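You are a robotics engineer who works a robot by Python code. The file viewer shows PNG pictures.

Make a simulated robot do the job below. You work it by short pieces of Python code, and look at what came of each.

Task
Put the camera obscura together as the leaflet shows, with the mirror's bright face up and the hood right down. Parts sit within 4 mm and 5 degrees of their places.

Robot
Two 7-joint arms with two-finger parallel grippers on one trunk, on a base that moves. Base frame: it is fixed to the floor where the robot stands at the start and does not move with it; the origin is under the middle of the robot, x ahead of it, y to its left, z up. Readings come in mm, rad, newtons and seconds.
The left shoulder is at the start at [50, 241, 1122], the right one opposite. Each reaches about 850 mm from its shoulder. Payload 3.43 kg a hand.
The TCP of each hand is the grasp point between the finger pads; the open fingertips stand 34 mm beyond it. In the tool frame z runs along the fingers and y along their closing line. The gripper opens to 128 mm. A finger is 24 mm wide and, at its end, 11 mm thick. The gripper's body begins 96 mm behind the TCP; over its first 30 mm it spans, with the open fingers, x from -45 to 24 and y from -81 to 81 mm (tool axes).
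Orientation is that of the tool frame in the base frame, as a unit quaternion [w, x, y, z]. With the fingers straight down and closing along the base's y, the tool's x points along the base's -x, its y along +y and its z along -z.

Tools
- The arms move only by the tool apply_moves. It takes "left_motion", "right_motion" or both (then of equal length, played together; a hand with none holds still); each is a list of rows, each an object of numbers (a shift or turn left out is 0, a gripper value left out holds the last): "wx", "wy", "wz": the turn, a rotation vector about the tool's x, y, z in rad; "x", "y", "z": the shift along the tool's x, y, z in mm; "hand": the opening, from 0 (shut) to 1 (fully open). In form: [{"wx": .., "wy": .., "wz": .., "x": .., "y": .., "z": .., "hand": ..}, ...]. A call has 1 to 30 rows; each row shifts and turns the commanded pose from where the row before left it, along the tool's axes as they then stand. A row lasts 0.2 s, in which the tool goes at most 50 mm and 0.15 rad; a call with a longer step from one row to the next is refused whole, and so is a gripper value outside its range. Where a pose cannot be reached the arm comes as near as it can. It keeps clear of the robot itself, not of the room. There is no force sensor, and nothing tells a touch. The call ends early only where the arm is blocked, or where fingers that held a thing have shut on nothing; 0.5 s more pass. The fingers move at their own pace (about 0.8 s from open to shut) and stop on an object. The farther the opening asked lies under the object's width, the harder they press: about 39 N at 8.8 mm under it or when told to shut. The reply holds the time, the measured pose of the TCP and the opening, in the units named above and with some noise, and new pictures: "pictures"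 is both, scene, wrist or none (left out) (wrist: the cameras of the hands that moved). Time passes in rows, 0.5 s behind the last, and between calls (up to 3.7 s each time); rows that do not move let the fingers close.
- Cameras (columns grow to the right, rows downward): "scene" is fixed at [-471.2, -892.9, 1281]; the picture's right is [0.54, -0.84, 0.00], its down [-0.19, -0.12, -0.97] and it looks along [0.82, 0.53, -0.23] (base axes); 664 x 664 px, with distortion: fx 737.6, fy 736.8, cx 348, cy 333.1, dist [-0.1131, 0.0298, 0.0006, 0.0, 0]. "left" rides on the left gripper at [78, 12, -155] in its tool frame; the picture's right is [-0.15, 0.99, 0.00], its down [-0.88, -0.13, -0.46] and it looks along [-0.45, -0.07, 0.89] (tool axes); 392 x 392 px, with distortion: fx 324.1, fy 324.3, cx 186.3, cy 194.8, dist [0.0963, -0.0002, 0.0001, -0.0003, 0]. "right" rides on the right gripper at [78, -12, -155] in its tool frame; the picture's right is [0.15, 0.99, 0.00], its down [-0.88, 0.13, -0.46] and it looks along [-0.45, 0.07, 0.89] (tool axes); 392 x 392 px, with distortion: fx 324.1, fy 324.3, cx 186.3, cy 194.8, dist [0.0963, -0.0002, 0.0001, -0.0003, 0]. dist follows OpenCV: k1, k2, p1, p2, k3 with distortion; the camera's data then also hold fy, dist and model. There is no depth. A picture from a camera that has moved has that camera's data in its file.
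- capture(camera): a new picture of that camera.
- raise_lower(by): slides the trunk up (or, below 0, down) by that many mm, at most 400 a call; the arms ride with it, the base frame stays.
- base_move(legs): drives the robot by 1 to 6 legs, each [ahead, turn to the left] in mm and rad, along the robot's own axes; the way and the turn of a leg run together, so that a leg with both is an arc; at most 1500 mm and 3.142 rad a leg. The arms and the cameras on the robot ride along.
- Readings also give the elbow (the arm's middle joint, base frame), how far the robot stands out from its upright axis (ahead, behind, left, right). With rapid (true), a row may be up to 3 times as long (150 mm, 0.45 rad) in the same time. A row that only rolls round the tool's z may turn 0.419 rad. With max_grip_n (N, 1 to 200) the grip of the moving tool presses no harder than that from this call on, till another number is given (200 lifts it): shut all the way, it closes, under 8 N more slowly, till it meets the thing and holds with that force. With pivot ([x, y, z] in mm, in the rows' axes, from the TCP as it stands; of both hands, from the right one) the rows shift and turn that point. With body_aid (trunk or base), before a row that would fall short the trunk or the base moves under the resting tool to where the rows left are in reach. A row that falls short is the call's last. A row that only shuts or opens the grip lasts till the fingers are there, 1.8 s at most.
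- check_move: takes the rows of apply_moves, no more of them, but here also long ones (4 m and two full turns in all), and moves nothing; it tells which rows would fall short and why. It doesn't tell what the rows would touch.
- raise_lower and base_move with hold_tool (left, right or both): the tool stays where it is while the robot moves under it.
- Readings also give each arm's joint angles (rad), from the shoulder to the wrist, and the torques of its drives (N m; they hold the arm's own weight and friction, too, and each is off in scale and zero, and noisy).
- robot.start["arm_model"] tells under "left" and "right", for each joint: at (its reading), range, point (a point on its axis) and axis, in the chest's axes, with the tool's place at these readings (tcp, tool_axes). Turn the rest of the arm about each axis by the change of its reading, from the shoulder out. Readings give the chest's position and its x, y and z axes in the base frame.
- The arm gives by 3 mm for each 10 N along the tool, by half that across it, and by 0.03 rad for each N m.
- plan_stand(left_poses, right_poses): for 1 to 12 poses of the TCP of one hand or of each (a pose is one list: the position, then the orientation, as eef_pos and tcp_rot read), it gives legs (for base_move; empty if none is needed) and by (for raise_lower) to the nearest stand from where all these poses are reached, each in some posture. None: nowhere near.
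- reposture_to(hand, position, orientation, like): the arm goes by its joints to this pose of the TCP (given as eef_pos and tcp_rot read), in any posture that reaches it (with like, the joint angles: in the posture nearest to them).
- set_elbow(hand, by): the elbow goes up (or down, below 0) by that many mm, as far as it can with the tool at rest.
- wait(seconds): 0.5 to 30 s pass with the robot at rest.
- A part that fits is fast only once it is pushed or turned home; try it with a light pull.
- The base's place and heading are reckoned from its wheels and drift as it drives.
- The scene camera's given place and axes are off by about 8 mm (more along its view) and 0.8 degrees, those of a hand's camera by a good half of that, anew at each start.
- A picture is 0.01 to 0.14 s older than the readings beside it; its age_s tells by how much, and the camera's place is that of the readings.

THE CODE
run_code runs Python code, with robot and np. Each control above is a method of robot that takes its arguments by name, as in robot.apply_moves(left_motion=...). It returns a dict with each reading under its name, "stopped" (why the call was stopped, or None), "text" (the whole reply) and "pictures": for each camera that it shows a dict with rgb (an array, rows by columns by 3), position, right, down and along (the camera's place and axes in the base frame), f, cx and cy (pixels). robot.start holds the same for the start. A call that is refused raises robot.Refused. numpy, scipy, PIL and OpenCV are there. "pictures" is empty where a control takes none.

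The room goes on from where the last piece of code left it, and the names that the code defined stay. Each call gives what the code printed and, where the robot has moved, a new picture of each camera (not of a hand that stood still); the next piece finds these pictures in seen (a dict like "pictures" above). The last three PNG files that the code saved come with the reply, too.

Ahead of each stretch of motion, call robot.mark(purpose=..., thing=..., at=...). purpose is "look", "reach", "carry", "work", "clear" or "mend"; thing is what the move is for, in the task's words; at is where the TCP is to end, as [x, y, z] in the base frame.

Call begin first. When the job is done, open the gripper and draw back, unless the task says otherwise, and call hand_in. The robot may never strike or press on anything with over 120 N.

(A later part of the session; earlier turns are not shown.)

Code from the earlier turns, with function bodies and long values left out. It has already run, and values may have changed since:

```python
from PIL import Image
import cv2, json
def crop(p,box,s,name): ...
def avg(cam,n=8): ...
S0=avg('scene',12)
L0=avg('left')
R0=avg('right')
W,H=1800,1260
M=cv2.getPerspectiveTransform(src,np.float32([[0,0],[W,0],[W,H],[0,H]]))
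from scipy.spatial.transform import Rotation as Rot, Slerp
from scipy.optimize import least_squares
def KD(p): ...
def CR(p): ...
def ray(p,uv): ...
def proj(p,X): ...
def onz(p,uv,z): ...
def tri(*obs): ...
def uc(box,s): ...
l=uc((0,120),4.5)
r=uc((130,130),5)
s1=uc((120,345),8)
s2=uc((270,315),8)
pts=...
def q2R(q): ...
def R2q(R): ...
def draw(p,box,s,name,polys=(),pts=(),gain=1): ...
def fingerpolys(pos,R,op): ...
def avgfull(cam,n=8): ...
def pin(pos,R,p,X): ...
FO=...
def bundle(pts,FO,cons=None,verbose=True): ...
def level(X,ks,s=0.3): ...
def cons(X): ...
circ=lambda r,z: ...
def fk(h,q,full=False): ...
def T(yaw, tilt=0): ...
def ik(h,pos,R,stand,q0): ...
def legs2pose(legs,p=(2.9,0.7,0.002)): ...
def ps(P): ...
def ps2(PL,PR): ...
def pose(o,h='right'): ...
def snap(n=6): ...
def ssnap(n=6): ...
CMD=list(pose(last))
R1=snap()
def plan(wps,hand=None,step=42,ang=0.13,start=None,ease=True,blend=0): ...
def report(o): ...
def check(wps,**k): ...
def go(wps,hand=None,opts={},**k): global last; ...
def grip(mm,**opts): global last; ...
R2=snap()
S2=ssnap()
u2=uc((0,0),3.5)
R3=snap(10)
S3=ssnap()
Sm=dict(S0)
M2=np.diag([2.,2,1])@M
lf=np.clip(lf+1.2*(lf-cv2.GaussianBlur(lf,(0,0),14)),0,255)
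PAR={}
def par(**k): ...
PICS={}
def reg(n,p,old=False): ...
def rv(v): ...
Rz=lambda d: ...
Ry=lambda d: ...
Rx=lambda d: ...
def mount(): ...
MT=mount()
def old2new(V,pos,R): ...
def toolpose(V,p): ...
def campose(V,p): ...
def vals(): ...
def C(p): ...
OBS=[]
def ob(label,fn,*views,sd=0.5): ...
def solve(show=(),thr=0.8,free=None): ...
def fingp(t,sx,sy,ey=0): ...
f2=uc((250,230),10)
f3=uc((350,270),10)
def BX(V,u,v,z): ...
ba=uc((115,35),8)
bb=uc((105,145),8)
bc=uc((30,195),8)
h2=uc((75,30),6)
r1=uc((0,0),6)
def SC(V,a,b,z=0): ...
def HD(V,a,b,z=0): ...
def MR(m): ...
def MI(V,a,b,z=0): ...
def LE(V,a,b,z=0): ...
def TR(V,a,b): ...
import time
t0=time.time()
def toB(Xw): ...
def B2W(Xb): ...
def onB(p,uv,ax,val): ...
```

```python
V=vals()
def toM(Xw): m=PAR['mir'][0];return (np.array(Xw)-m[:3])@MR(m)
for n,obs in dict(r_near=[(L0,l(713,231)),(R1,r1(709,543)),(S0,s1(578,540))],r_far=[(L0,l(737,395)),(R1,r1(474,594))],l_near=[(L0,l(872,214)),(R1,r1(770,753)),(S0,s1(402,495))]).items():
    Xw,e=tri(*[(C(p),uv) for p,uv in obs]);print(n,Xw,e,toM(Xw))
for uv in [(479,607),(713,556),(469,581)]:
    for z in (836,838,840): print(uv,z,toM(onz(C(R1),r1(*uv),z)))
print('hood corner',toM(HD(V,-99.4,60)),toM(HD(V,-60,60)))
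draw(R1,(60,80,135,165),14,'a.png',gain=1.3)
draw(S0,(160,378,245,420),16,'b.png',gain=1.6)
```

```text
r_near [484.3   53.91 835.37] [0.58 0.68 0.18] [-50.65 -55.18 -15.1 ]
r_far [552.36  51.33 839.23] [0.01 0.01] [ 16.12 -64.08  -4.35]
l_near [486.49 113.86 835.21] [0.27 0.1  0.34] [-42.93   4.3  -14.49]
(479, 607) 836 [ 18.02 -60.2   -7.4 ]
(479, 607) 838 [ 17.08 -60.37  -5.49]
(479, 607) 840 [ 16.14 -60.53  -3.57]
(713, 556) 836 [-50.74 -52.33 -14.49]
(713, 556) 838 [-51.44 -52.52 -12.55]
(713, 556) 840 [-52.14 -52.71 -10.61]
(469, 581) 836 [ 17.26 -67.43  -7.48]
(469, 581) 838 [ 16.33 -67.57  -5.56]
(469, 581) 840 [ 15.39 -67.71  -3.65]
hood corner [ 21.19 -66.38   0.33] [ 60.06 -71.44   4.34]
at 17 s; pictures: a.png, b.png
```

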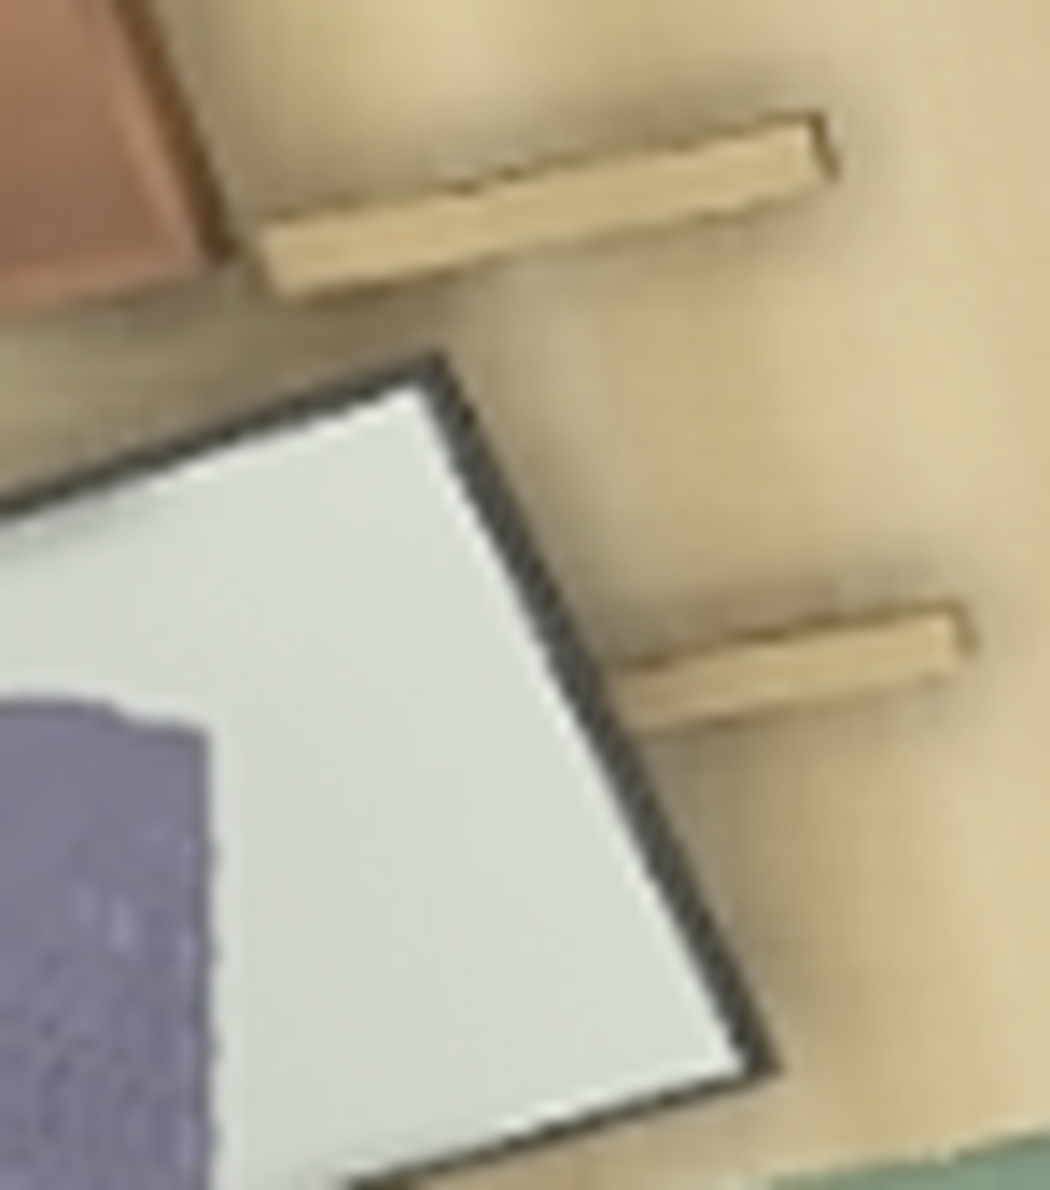

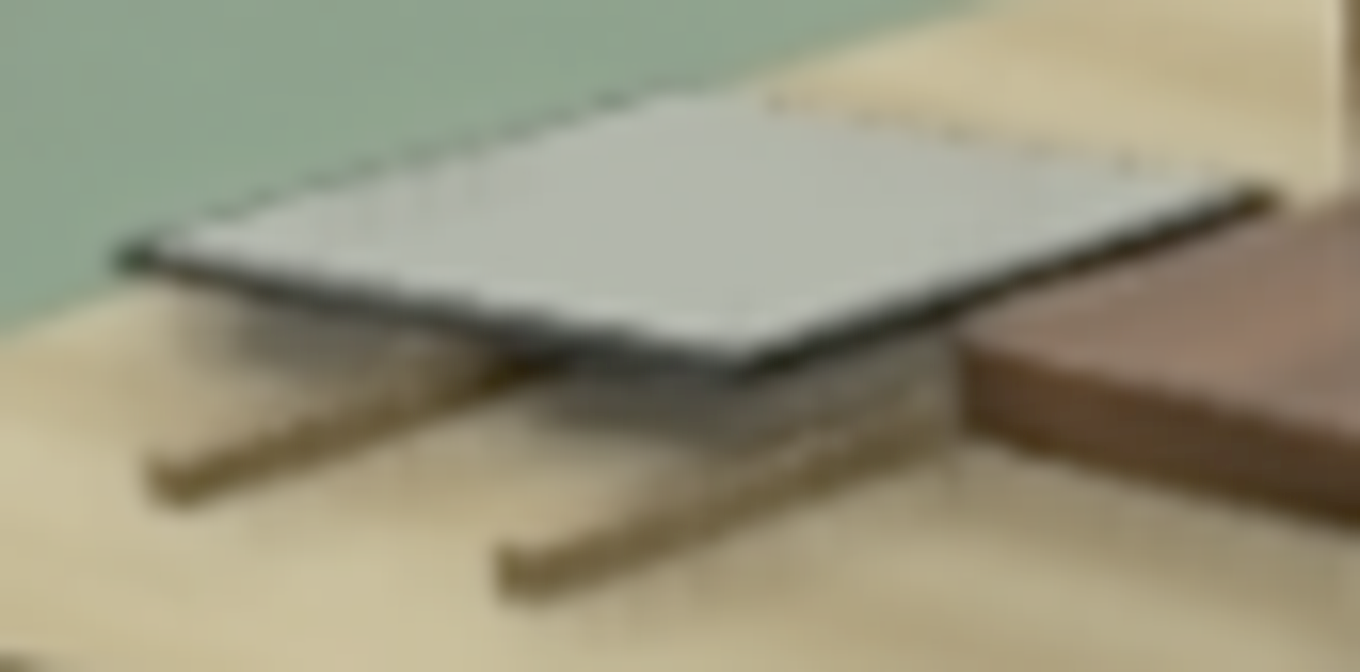

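```python
c45=np.sqrt(.5)
GM=np.array([[c45,0,c45],[0,-1,0],[c45,0,-c45]]).T
def M2W(Xm,m=None):
    m=PAR['mir'][0] if m is None else m;return np.array(Xm,float)@MR(m).T+m[:3]
Rg=MR(PAR['mir'][0])@GM;pg=M2W([-7.6,0,22]);print(pg,Rg,T(5.33-180,-39.1))
w1=([700,-30,1015],T(-140,-15));w2=(pg+[0,0,45],Rg)
check([w1,w2,(pg,Rg)])
check([w1,(pg,Rg),(pg+[0,0,150],Rg),(B2W([215,0,140]),T(-98.7)),(B2W([175,0,37]),T(-98.7))],step=200,ang=.6)
```

```text
[525.6  113.18 867.88] [[ 0.77  0.09  0.63]
 [ 0.07 -1.    0.06]
 [ 0.63 -0.   -0.78]] [[ 0.77  0.09  0.63]
 [ 0.07 -1.    0.06]
 [ 0.63  0.   -0.78]]
14 every row is in reach
8 every row is in reach
at 17 s; pictures: scene
```

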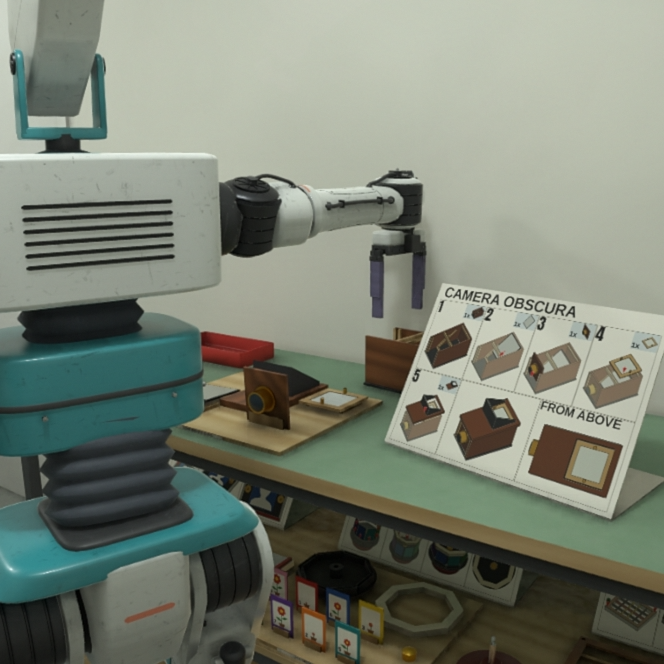

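```python
robot.mark(purpose='reach',thing='mirror',at=pg.round().tolist())
go([w1]);R4=snap();reg('R4',R4);S4=ssnap();reg('S4',S4)
go([w2]);R5=snap(10);reg('R5',R5)
V=vals()
def rect(f,pts): return [f(*p) for p in pts+pts[:1]]
def models(V):
    h=V['hd'];s=V['sd_']
    return [rect(lambda a,b:MI(V,a,b),[(0,-1),(0,1),(1,1),(1,-1)]),rect(lambda a,b:HD(V,a*h[0],b*h[1]),[(-1,-1),(-1,1),(1,1),(1,-1)]),
     rect(lambda a,b:HD(V,h[2],a*h[3],b*h[4]),[(-1,0),(-1,1),(1,1),(1,0)]),rect(lambda a,b:SC(V,a*s[0],b*s[1]),[(-1,-1),(-1,1),(1,1),(1,-1)]),rect(lambda a,b:LE(V,0,a,b),[(-1,0),(-1,-1),(1,-1),(1,0)])]
draw(C(R4),(0,0,392,320),4,'a.png',models(V),gain=1.2)
draw(C(R5),(0,0,392,320),4,'b.png',models(V)[:2],gain=1.2)
```

```text
stopped None pos [ 703.2  -27.4 1015.2] err [3.2 2.6 0.2] rot err deg [ 0.1  -0.12 -0.13] open 128.0
 q [1.998, 1.714, -1.881, 1.986, -1.761, 1.506, 0.756] tau [5.03, -4.73, 6.85, -0.39, -0.24, -0.45, 0.04] elbow [603.8, -363.4, 1206.2] chest [81.8, -177.5, 1221.1]
stopped None pos [525.5 113.9 911.6] err [-0.1  0.7 -1.3] rot err deg [-0.12  0.03  0.11] open 128.0
 q [1.618, 0.705, -2.073, 2.046, -2.178, 1.689, 2.527] tau [10.94, -1.49, 5.63, -0.25, -0.46, 0.46, 0.13] elbow [592.8, -65.8, 1223.2] chest [83.1, -177.6, 1223.4]
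at 21 s; pictures: scene, right, a.png, b.png
```

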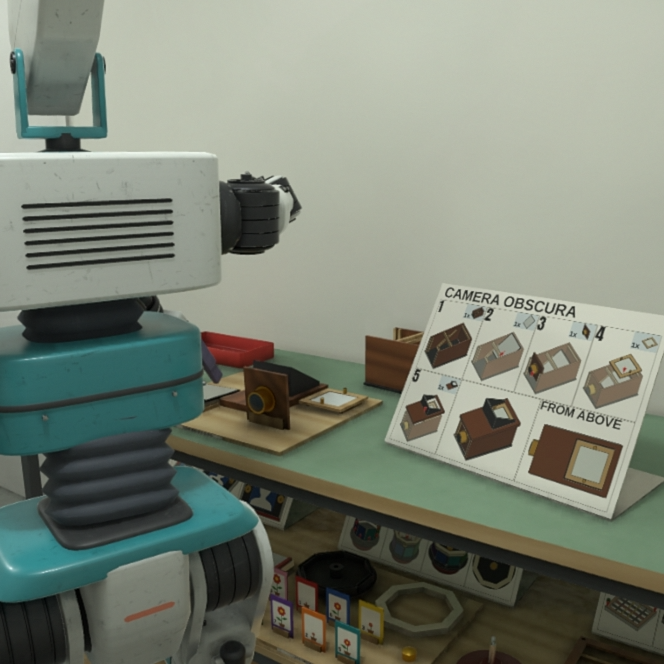

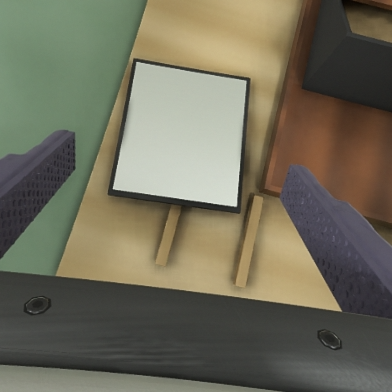

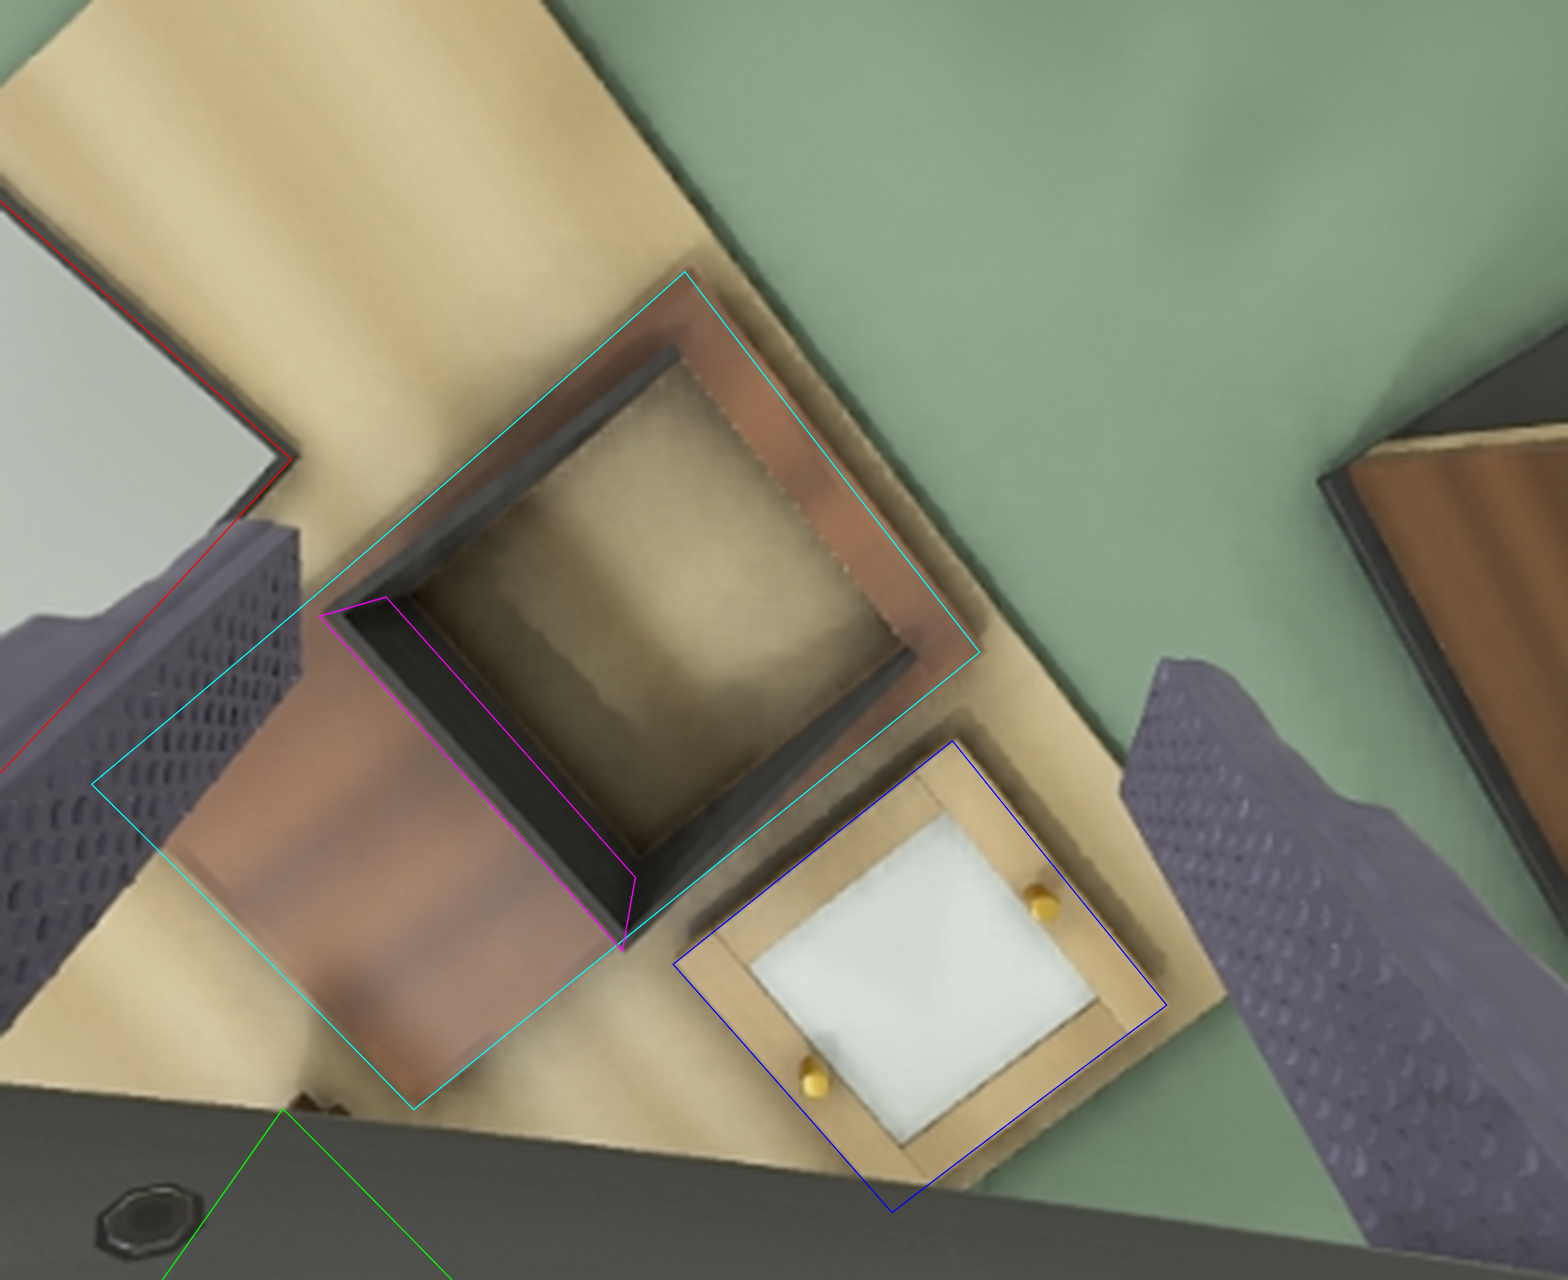

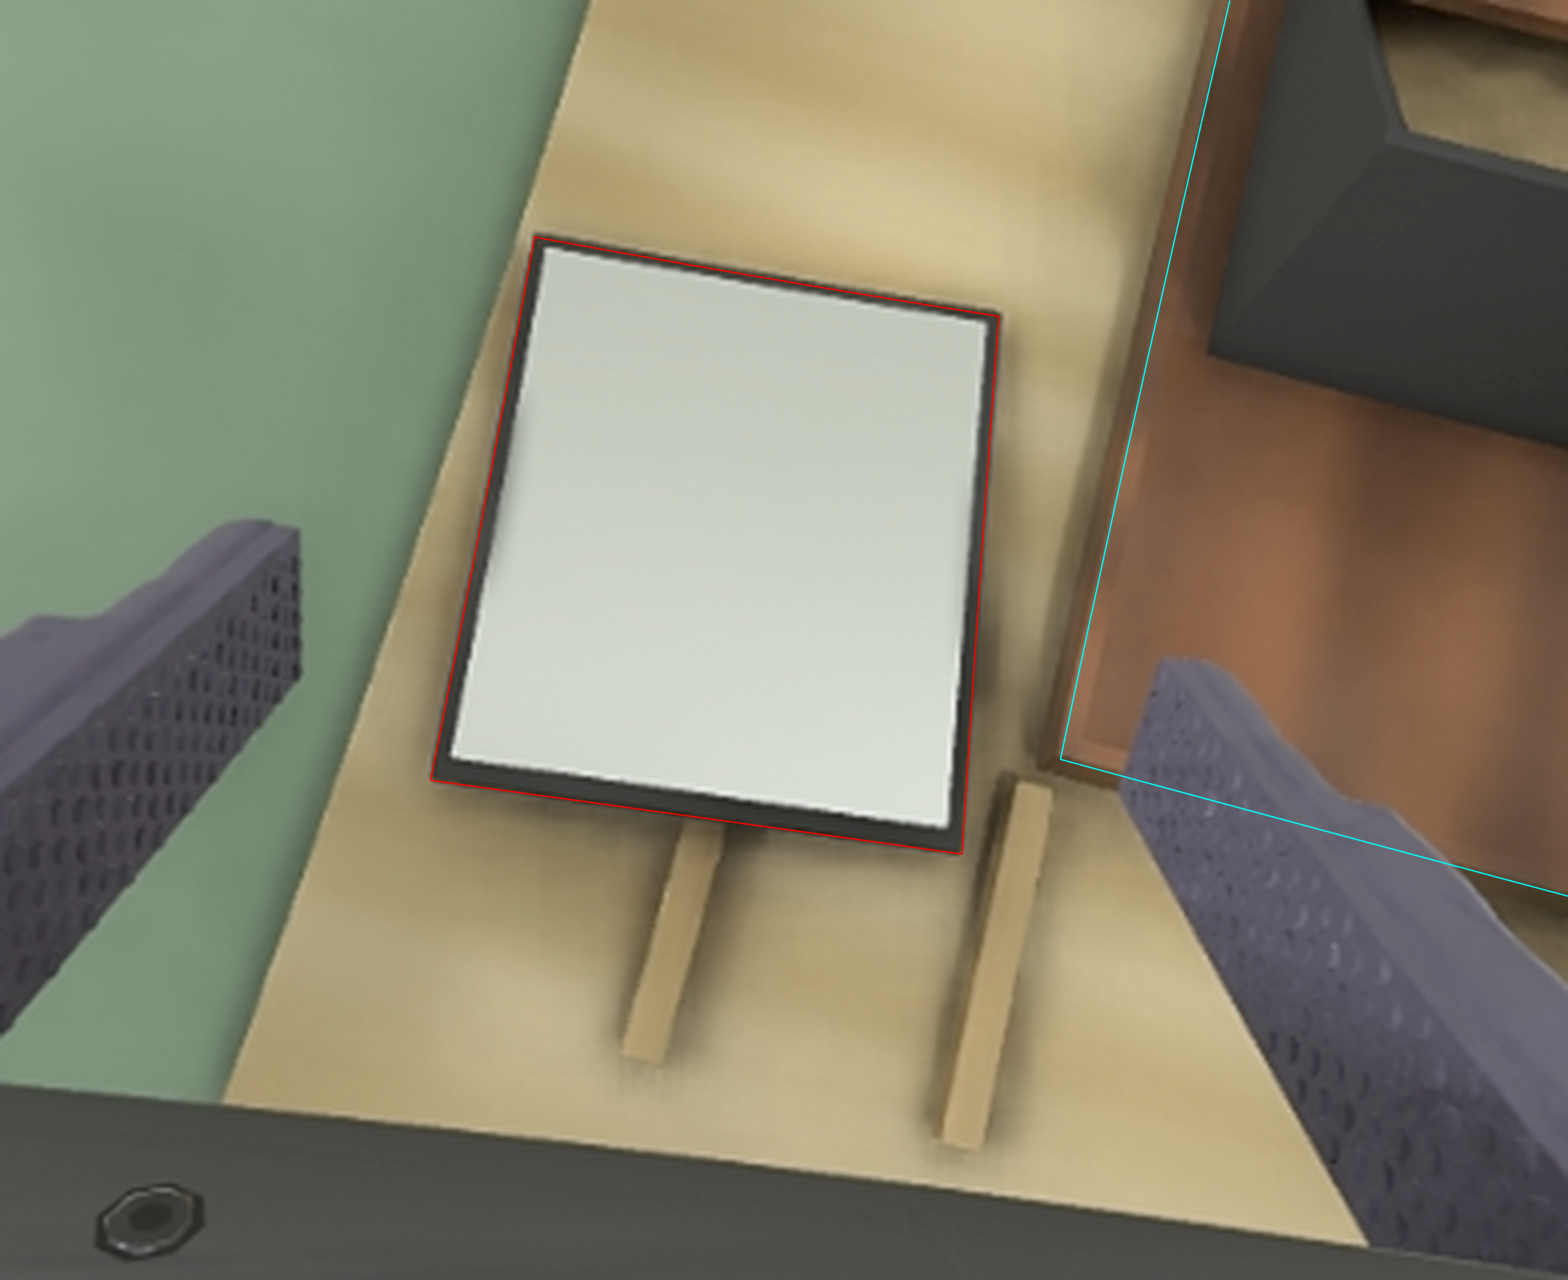

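```python
for p in (R3,R4,R5): print(p['tR'].T@(p['position']-p['tp']),MT['right'][0],Rot.from_matrix(p['tR'].T@CR(p)@MT['right'][1].T).as_rotvec()*1000)
print(seen['right']['position'],R5['position'])
u4=uc((0,0),4)
def again(label,*views,sd=.5):
    fn=[o_[1] for o_ in OBS if o_[0]==label][0];ob(label,fn,*views,sd=sd)
again('m nr',(R5,u4(963,853)));again('m nl',(R5,u4(431,779)));again('m fl',(R5,u4(535,233)));again('m fr',(R5,u4(1001,313)),(R4,u4(299,455)))
again('h nl',(R5,u4(1062,756)));again('h fl',(R4,u4(689,269)));again('h fr',(R4,u4(981,651)));again('h wl0',(R5,u4(1208,355)));again('h wl1',(R4,u4(322,613)),(R5,u4(1390,146)));again('h wr1',(R4,u4(625,950)))
ob('h nr',lambda V:HD(V,-V['hd'][0],-V['hd'][1]),(R4,u4(415,1109)))
again('scr_nl',(R4,u4(674,962)));again('scr_fl',(R4,u4(954,739)));again('scr_fr',(R4,u4(1167,1005)));again('kn',(R4,u4(815,1085)));again('kf',(R4,u4(1045,908)))
par(mg=([2,2.5,2.5],1))
def MG(V,a,b,f=MI): g=V['mg'];d=V['md'];return f(V,(1-g[1]/d[0]) if a else g[2]/d[0],b*(1-g[0]/d[1]))
r14=uc((60,80),14)
ob('g nr',lambda V:MG(V,0,-1),(R5,u4(949,830)),(R1,r14(417,385)));ob('g nl',lambda V:MG(V,0,1),(R5,u4(451,757)),(R1,r14(745,1068)))
ob('g fr',lambda V:MG(V,1,-1),(R5,u4(988,324)),(R4,u4(281,455)),(R1,r1(206,754)));ob('g fl',lambda V:MG(V,1,1),(R5,u4(545,246)))
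solve(['box','bd','right','mir','md','mg','fing','tray','hood','scr'],thr=1.0)
for n,obs in dict(r_near_in=[(R5,u4(941,1143)),(R1,r14(826,180))],r_far_in=[(R5,u4(1016,779)),(R1,r14(282,298))],r_far_out=[(R5,u4(1053,788)),(R1,r14(256,228))],r_far_mid=[(L0,l(737,395)),(R1,r1(474,594)),(R5,u4(1034,784))]).items():
    Xw,e=tri(*[(C(p),uv) for p,uv in obs]);print(n,Xw,e,toM(Xw))
print(toM(C(R5)['position']))
draw(R5,(205,165,305,245),12,'a.png',gain=1.8)
```

```text
[  77.39  -12.01 -155.35] [  76.97  -12.26 -154.35] [ 0.51 -0.93 -0.99]
[  77.12  -11.64 -155.34] [  76.97  -12.26 -154.35] [ 1.77 -1.35 -2.74]
[  78.41  -10.31 -154.7 ] [  76.97  -12.26 -154.35] [ 0.32 -1.26  1.55]
[ 488.   121.  1081.1] [ 488.   121.  1081.1]
right [ 3.9   1.39  2.73  0.93 -2.4  -8.42] +- [0.4 0.5 0.9 1.3 1.3 1.2]
fing [ 0.79 -0.27 -0.36] +- [0.2 0.1 0.7]
box [ 911.05 -115.54  930.52  -98.69] +- [0.5 0.4 0.9 0.1]
bd [189.56  56.12  50.11 103.4    5.28] +- [0.6 0.2 0.2 0.9 0.5]
scr [ 681.76 -138.33  842.48   -2.09] +- [0.4 0.4 0.9 0.2]
hood [655.59 -14.22 843.39  -2.1 ] +- [0.4 0.3 0.9 0.1]
mir [531.52 113.7  844.68   5.32   5.9    0.11] +- [0.5 0.4 1.2 0.1 0.4 0.2]
md [117.95  49.     2.68] +- [0.5 0.2 1. ]
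tray [602.04 -10.55 828.04  -2.13 164.68 189.46] +- [0.6 0.4 1.  0.1 0.5 0.4]
mg [2.69 2.79 3.7 ] +- [0.2 0.3 0.4]
  res b floor n R3 [ 1.1 -0.2]
  res m fr R0 [-1.3 -0.3]
  res l tl R0 [-0.2  1.1]
cost 64.03057088537756 274
r_near_in [484.41  57.22 835.33] [0.28 0.28] [-50.91 -51.89 -14.56]
r_far_in [554.02  55.5  835.88] [0.16 0.16] [ 17.82 -60.05  -6.89]
r_far_out [554.65  47.38 833.5 ] [0.14 0.14] [ 17.94 -68.2   -9.25]
r_far_mid [553.94  51.48 836.71] [0.65 0.11 0.55] [ 17.28 -64.04  -6.1 ]
[-67.14   8.64 227.45]
at 21 s; pictures: a.png
```

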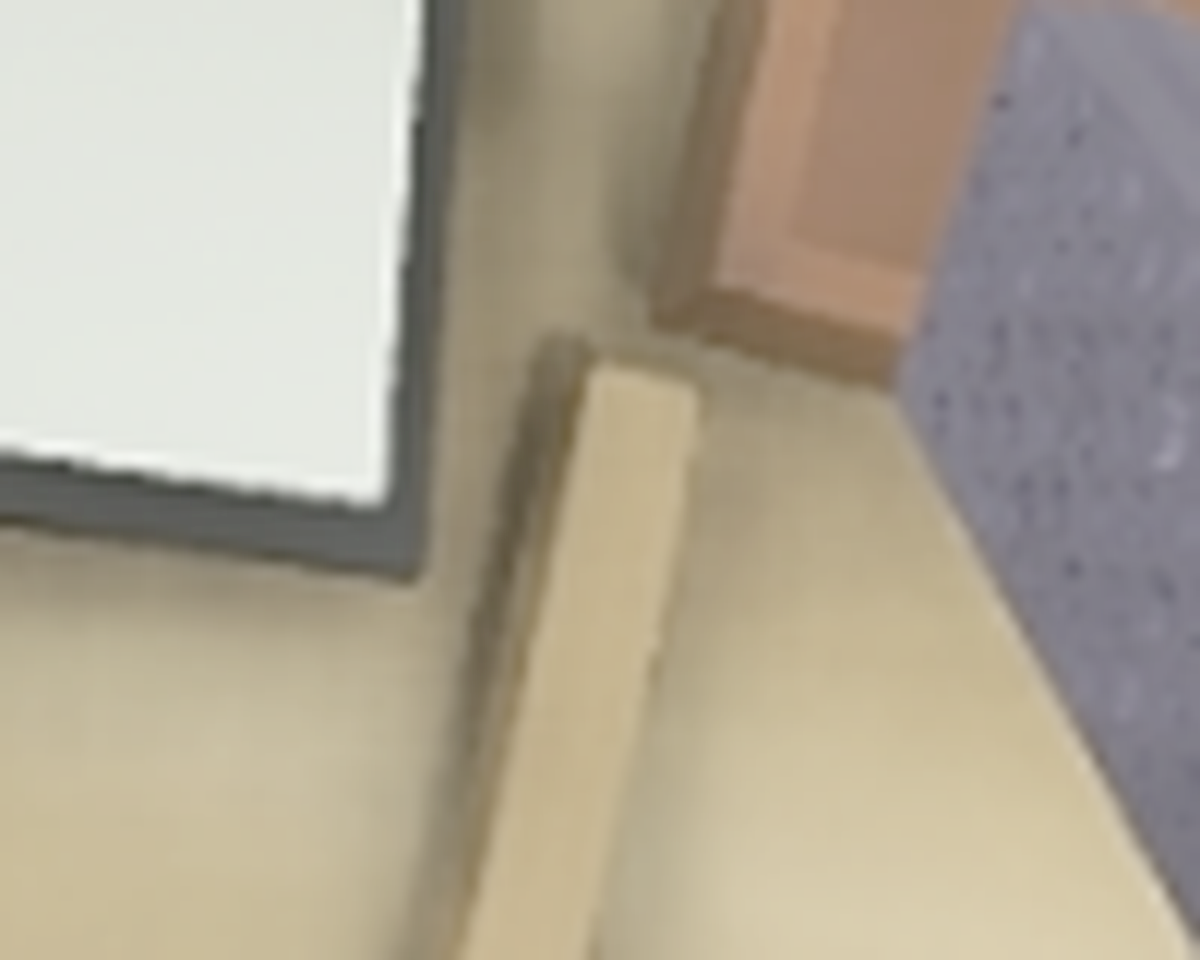

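```python
m0=PAR['mir'][0].copy();m0[4]=5.5;m0[5]=0
Rg=MR(m0)@GM
corner=M2W([8,0,0],m0);corner[2]=838
pg=corner-Rg@[-12,0,34];print(pg)
robot.mark(purpose='reach',thing='mirror',at=pg.round().tolist())
go([(pg,Rg,12)],hand=105)
R6=snap(10);reg('R6',R6);S6=ssnap();reg('S6',S6);V=vals()
fp=fingerpolys(*toolpose(V,R6),R6['op'])
draw(C(R6),(60,10,330,250),5,'a.png',models(V)[:1]+fp,gain=1.3)
draw(C(S6),(195,365,255,420),16,'b.png',models(V)[:1]+fp,gain=1.5)
```

```text
[527.14 113.3  871.87]
stopped None pos [527.9 113.4 873. ] err [0.8 0.1 1.1] rot err deg [ 0.18 -0.3  -0.02] open 105.2
 q [1.527, 0.674, -2.107, 1.981, -2.26, 1.646, 2.566] tau [11.82, -0.06, 5.36, 0.31, -0.54, 0.33, 0.06] elbow [588.9, -57.6, 1203.9] chest [82.9, -177.5, 1223.4]
at 23 s; pictures: scene, right, a.png, b.png
```

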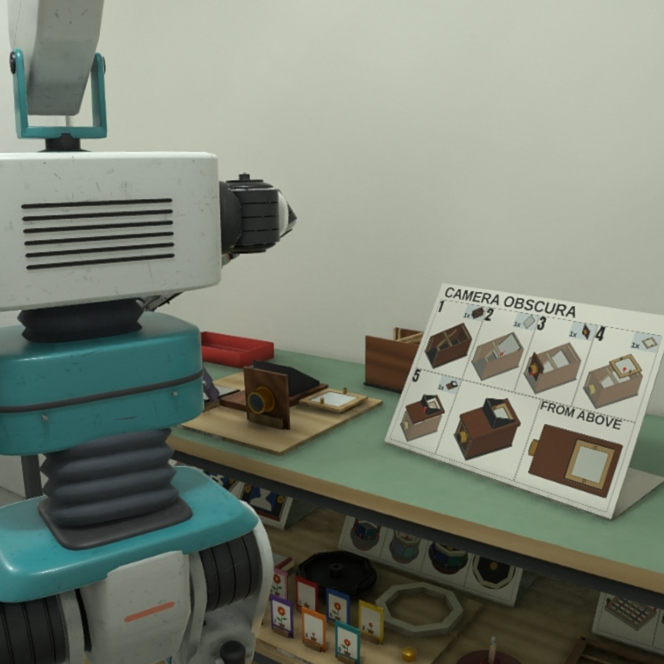

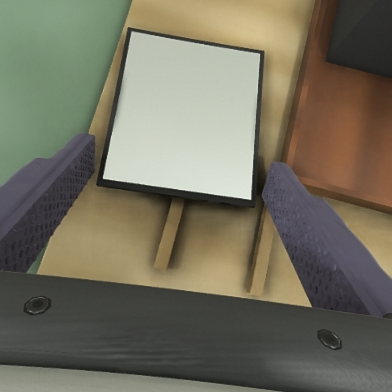

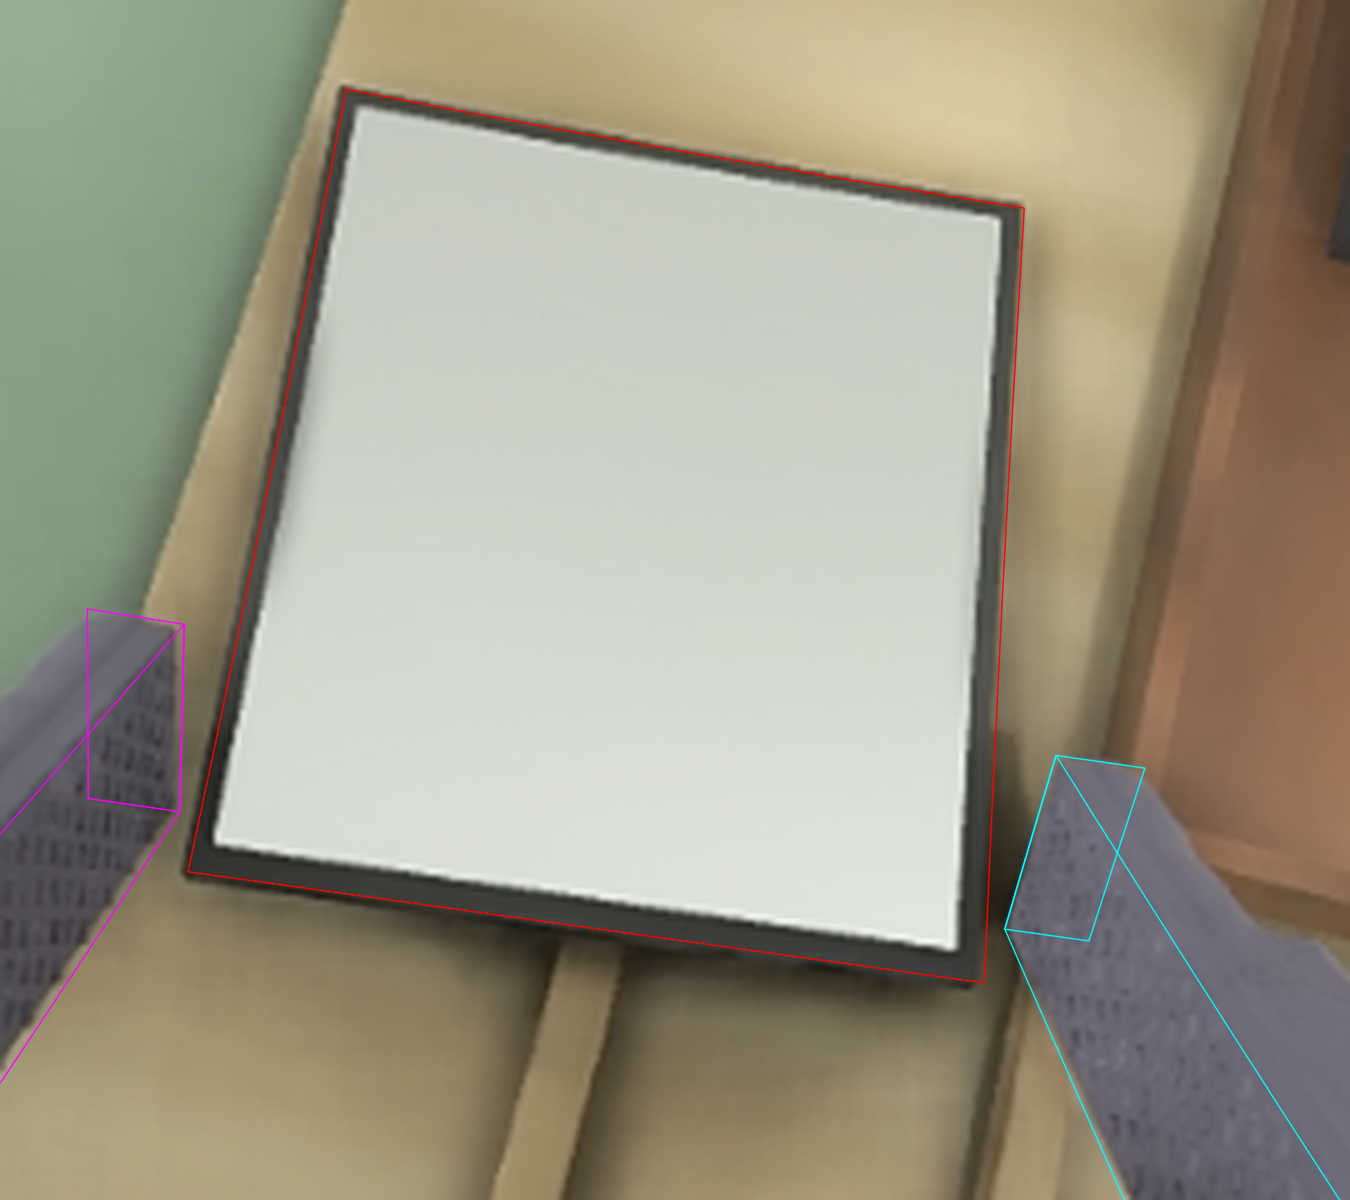

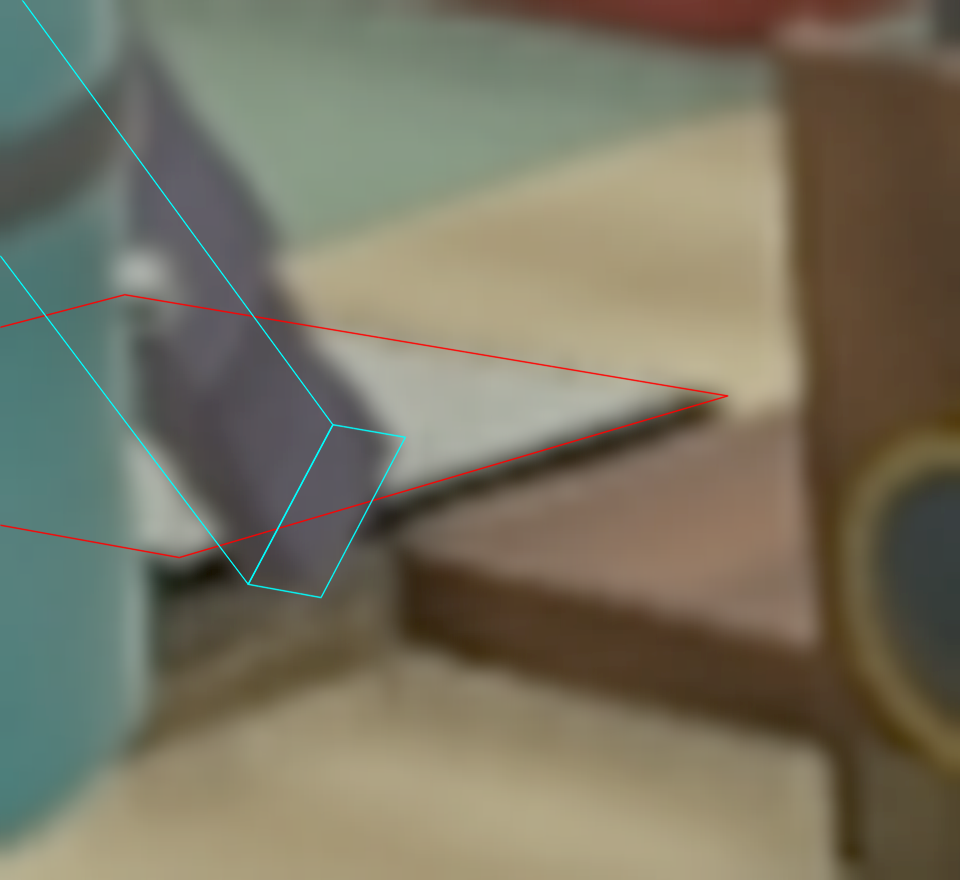

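```python
m1=m0.copy();m1[3]-=2.8
Rg1=MR(m1)@GM
c1=M2W([7.5,6.5,0],m0);c1[2]=836.5;c2=c1.copy();c2[2]=832.7
p1=c1-Rg1@[-12,0,34];p2=c2-Rg1@[-12,0,34]
robot.mark(purpose='reach',thing='mirror',at=p2.round().tolist())
go([(p1,Rg1,3.5),(p2,Rg1,2)],ease=False)
grip(0,max_grip_n=30)
R7=snap(10);reg('R7',R7);S7=ssnap();reg('S7',S7);V=vals()
fp=fingerpolys(*toolpose(V,R7),R7['op'])
draw(C(R7),(60,10,330,250),5,'a.png',fp,gain=1.3)
draw(C(S7),(195,365,255,420),16,'b.png',gain=1.5)
```

```text
stopped None pos [527.9 120.1 866. ] err [ 1.9 -0.2 -0.6] rot err deg [ 0.05 -0.16  0.05] open 105.2
 q [1.506, 0.639, -2.086, 1.916, -2.231, 1.651, 2.58] tau [11.88, 0.02, 5.12, 0.33, -0.61, 0.36, 0.11] elbow [581.9, -49.3, 1192.5] chest [82.9, -177.4, 1223.4]
stopped None pos [528.1 120.  865.9] err [ 2.1 -0.3 -0.7] rot err deg [ 0.05 -0.16  0.05] open 97.7
 q [1.506, 0.641, -2.086, 1.916, -2.231, 1.651, 2.58] tau [12.0, -0.49, 5.33, 0.29, -0.52, 0.49, 0.08] elbow [581.7, -52.0, 1195.6] chest [82.9, -177.5, 1223.4]
at 25 s; pictures: scene, right, a.png, b.png
```

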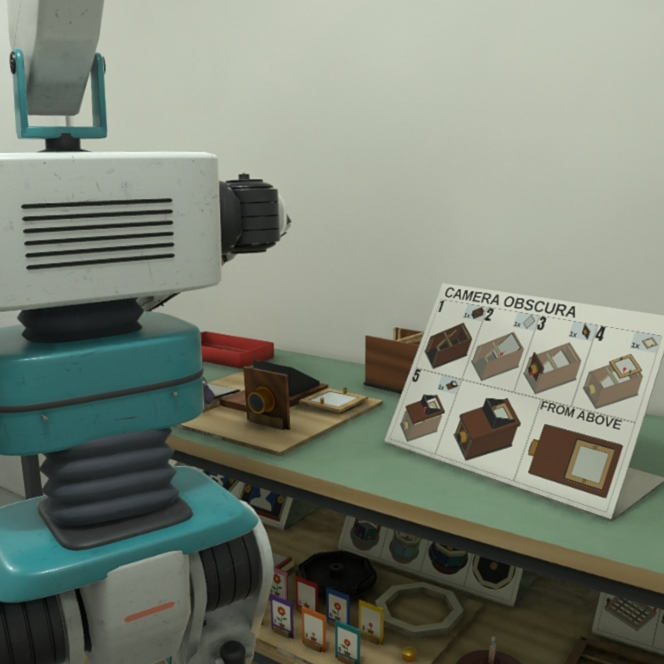

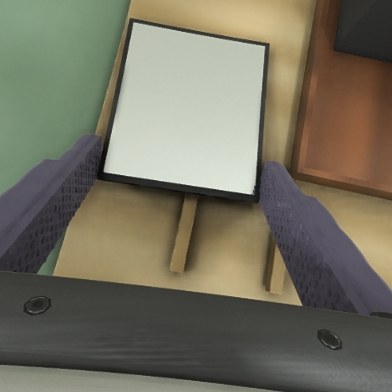

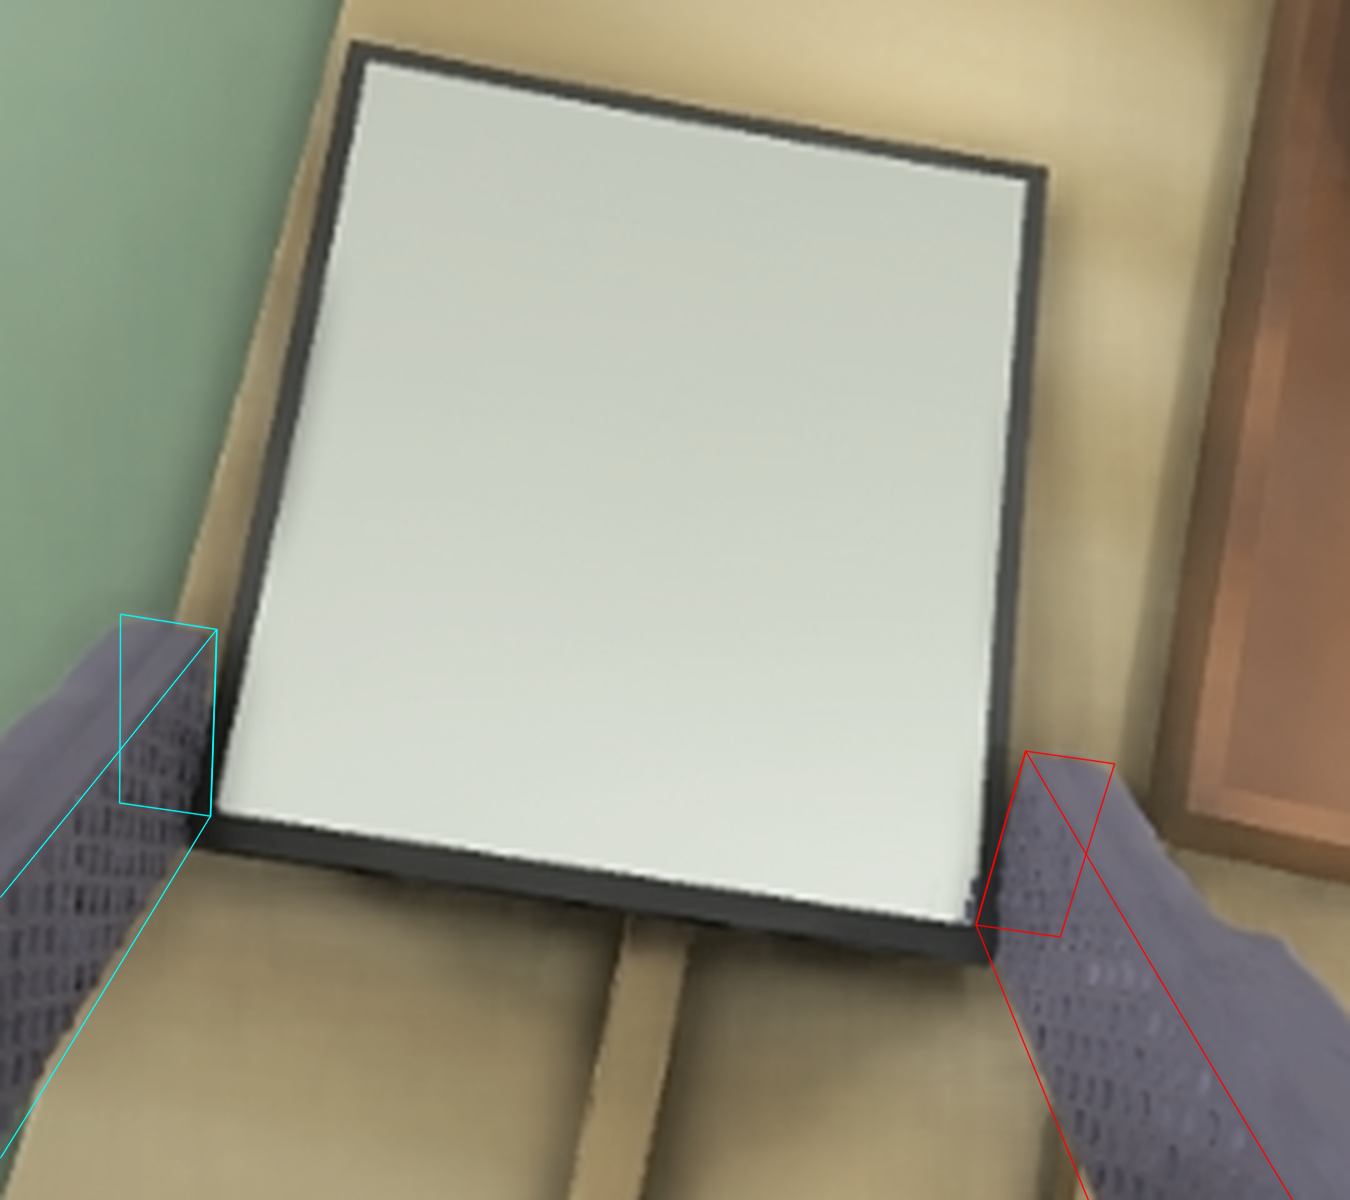

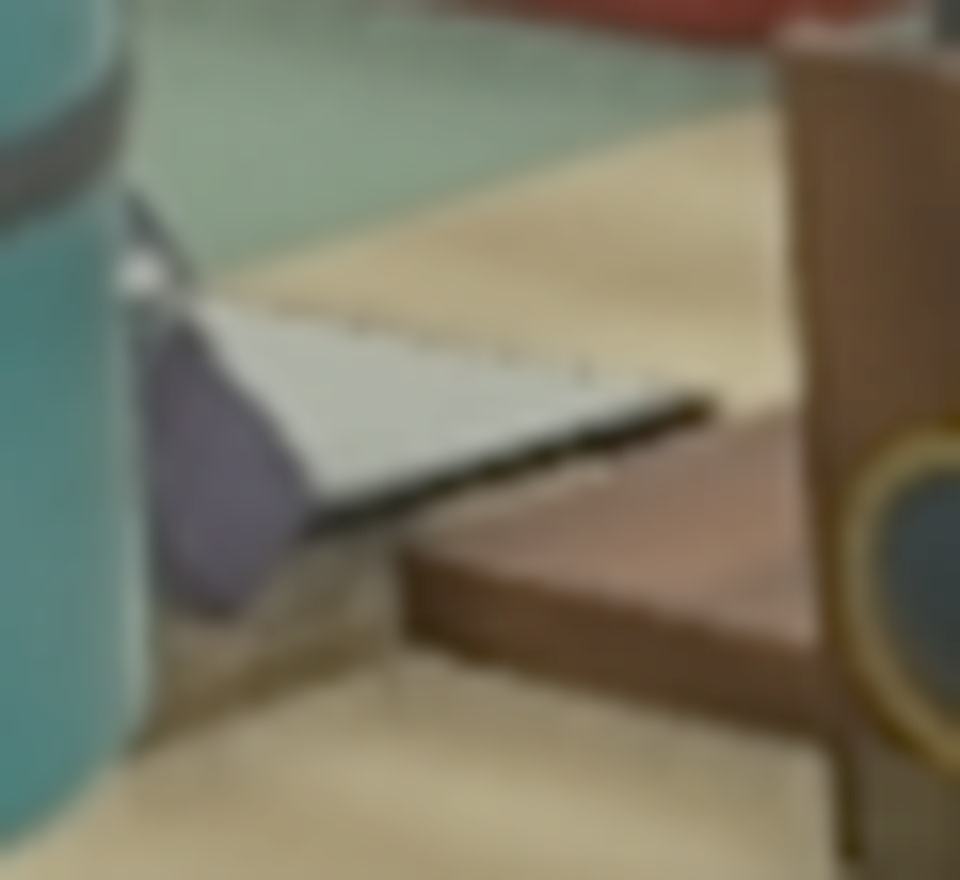

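```python
from scipy.ndimage import map_coordinates
def edge(p,a,b,pol=0,w=3,n=3,t=(.12,.88),chan=None):
    """subpixel points on an edge near the 3D segment a-b (p: corrected picture); pol>0: brighter to the right of a->b"""
    g=p['rgb'].astype(float);g=g.mean(2) if chan is None else g@np.array(chan,float)
    out=[];a=np.array(a,float);b=np.array(b,float);ts=np.linspace(t[0],t[1],n+1);off=np.arange(-w-1,w+1.01,.1)
    for i in range(n):
        P_=proj(p,a+np.linspace(ts[i],ts[i+1],31)[:,None]*(b-a));d=P_[-1]-P_[0];d/=np.linalg.norm(d);nn=np.array([-d[1],d[0]])
        Q=P_[:,None]+off[None,:,None]*nn;pr=map_coordinates(g,[Q[...,1],Q[...,0]],order=3,mode='nearest').mean(0)
        gr=pr[10:]-pr[:-10];gr=np.abs(gr) if pol==0 else gr*pol;j=np.argmax(gr);out.append(P_[15]+off[j+5]*nn)
    return out
def intool(p):
    V=vals();d=V['right'];t,Rm=MT['right'];q=dict(p);q['position']=t+Rm@d[:3];q['right'],q['down'],q['along']=(Rm@rv(d[3:]/1000)).T;return q
def lined(p,a,b,uv):
    w=proj(p,np.linspace(a,b,12));j=np.argmin(np.linalg.norm((w[1:]+w[:-1])/2-uv,axis=1));d=w[j+1]-w[j];d/=np.linalg.norm(d);e=uv-w[j];return d[0]*e[1]-d[1]*e[0]
CN=[(0,-1),(0,1),(1,1),(1,-1)]
# refine the bright face's size with subpixel edges from the two pictures before the grasp
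OBS[:]=[o_ for o_ in OBS if not(o_[0].startswith('g ') and o_[2] is R5)]
V=vals()
for p in (R5,R6):
    for i in range(4):
        fn=lambda V,i=i:[MG(V,*CN[i]),MG(V,*CN[(i+1)%4])]
        ob('gl',fn,*[(p,uv) for uv in edge(C(p),*fn(V),pol=1,w=2,n=2)],sd=.2)
solve(['right','mir','md','mg','box'],thr=1.0)
def mirror_in_hand(p,x0=np.array([-12,0,19,0,-45,0.])):
    q=intool(p);V=vals()
    def F(x): 
        R=Ry(x[4])@Rz(x[3])@Rx(180+x[5]);return lambda V,a,b,z=0:x[:3]+R@np.array([a*V['md'][0],b*V['md'][1],z])
    x=x0
    for w in (5,2):
        E=[(i,uv) for i in range(4) for uv in edge(q,MG(V,*CN[i],f=F(x)),MG(V,*CN[(i+1)%4],f=F(x)),pol=1,w=w)]
        s=least_squares(lambda x:[lined(q,MG(V,*CN[i],f=F(x)),MG(V,*CN[(i+1)%4],f=F(x)),uv) for i,uv in E],x);x=s.x
    print('in hand',x,'rms',np.std(s.fun).round(2),'foot',F(x)(V,1,0));return x
mh=mirror_in_hand(R7)
robot.mark(purpose='carry',thing='mirror',at=B2W([175,0,37]).round().tolist())
go([(CMD[0]+[0,0,60],CMD[1],16)])
R8=snap(8);mh=mirror_in_hand(R8,mh)
```

```text
right [ 4.    1.29  2.74  0.57 -2.75 -8.05] +- [0.3 0.5 0.9 1.3 1.2 1.2]
box [ 911.11 -115.56  930.47  -98.72] +- [0.5 0.4 0.9 0.1]
mir [531.62 114.1  843.91   5.25   5.55   0.03] +- [0.5 0.3 1.1 0.1 0.4 0.2]
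md [117.85  49.07   2.29] +- [0.5 0.2 1. ]
mg [2.85 2.69 4.01] +- [0.2 0.3 0.3]
  res b floor n R3 [ 1.1 -0.2]
  res m fr R0 [-1.2 -0.3]
  res l tl R0 [-0.2  1.1]
cost 67.8742838831063 282
in hand [-10.45  -0.29  22.48   0.52 -44.97   0.01] rms 0.06 foot [ 72.93   0.78 105.76]
stopped None pos [525.9 120.3 926. ] err [-0.1 -0.  -0.6] rot err deg [-0.02  0.09 -0.09] open 97.7
 q [1.632, 0.684, -2.035, 2.009, -2.124, 1.73, 2.532] tau [12.86, -0.45, 5.92, 0.03, -0.68, 0.68, 0.05] elbow [588.5, -61.6, 1231.3] chest [83.0, -177.5, 1223.6]
in hand [-10.46  -0.29  22.47   0.52 -44.97  -0.  ] rms 0.06 foot [ 72.92   0.77 105.75]
at 26 s; pictures: scene, right
```

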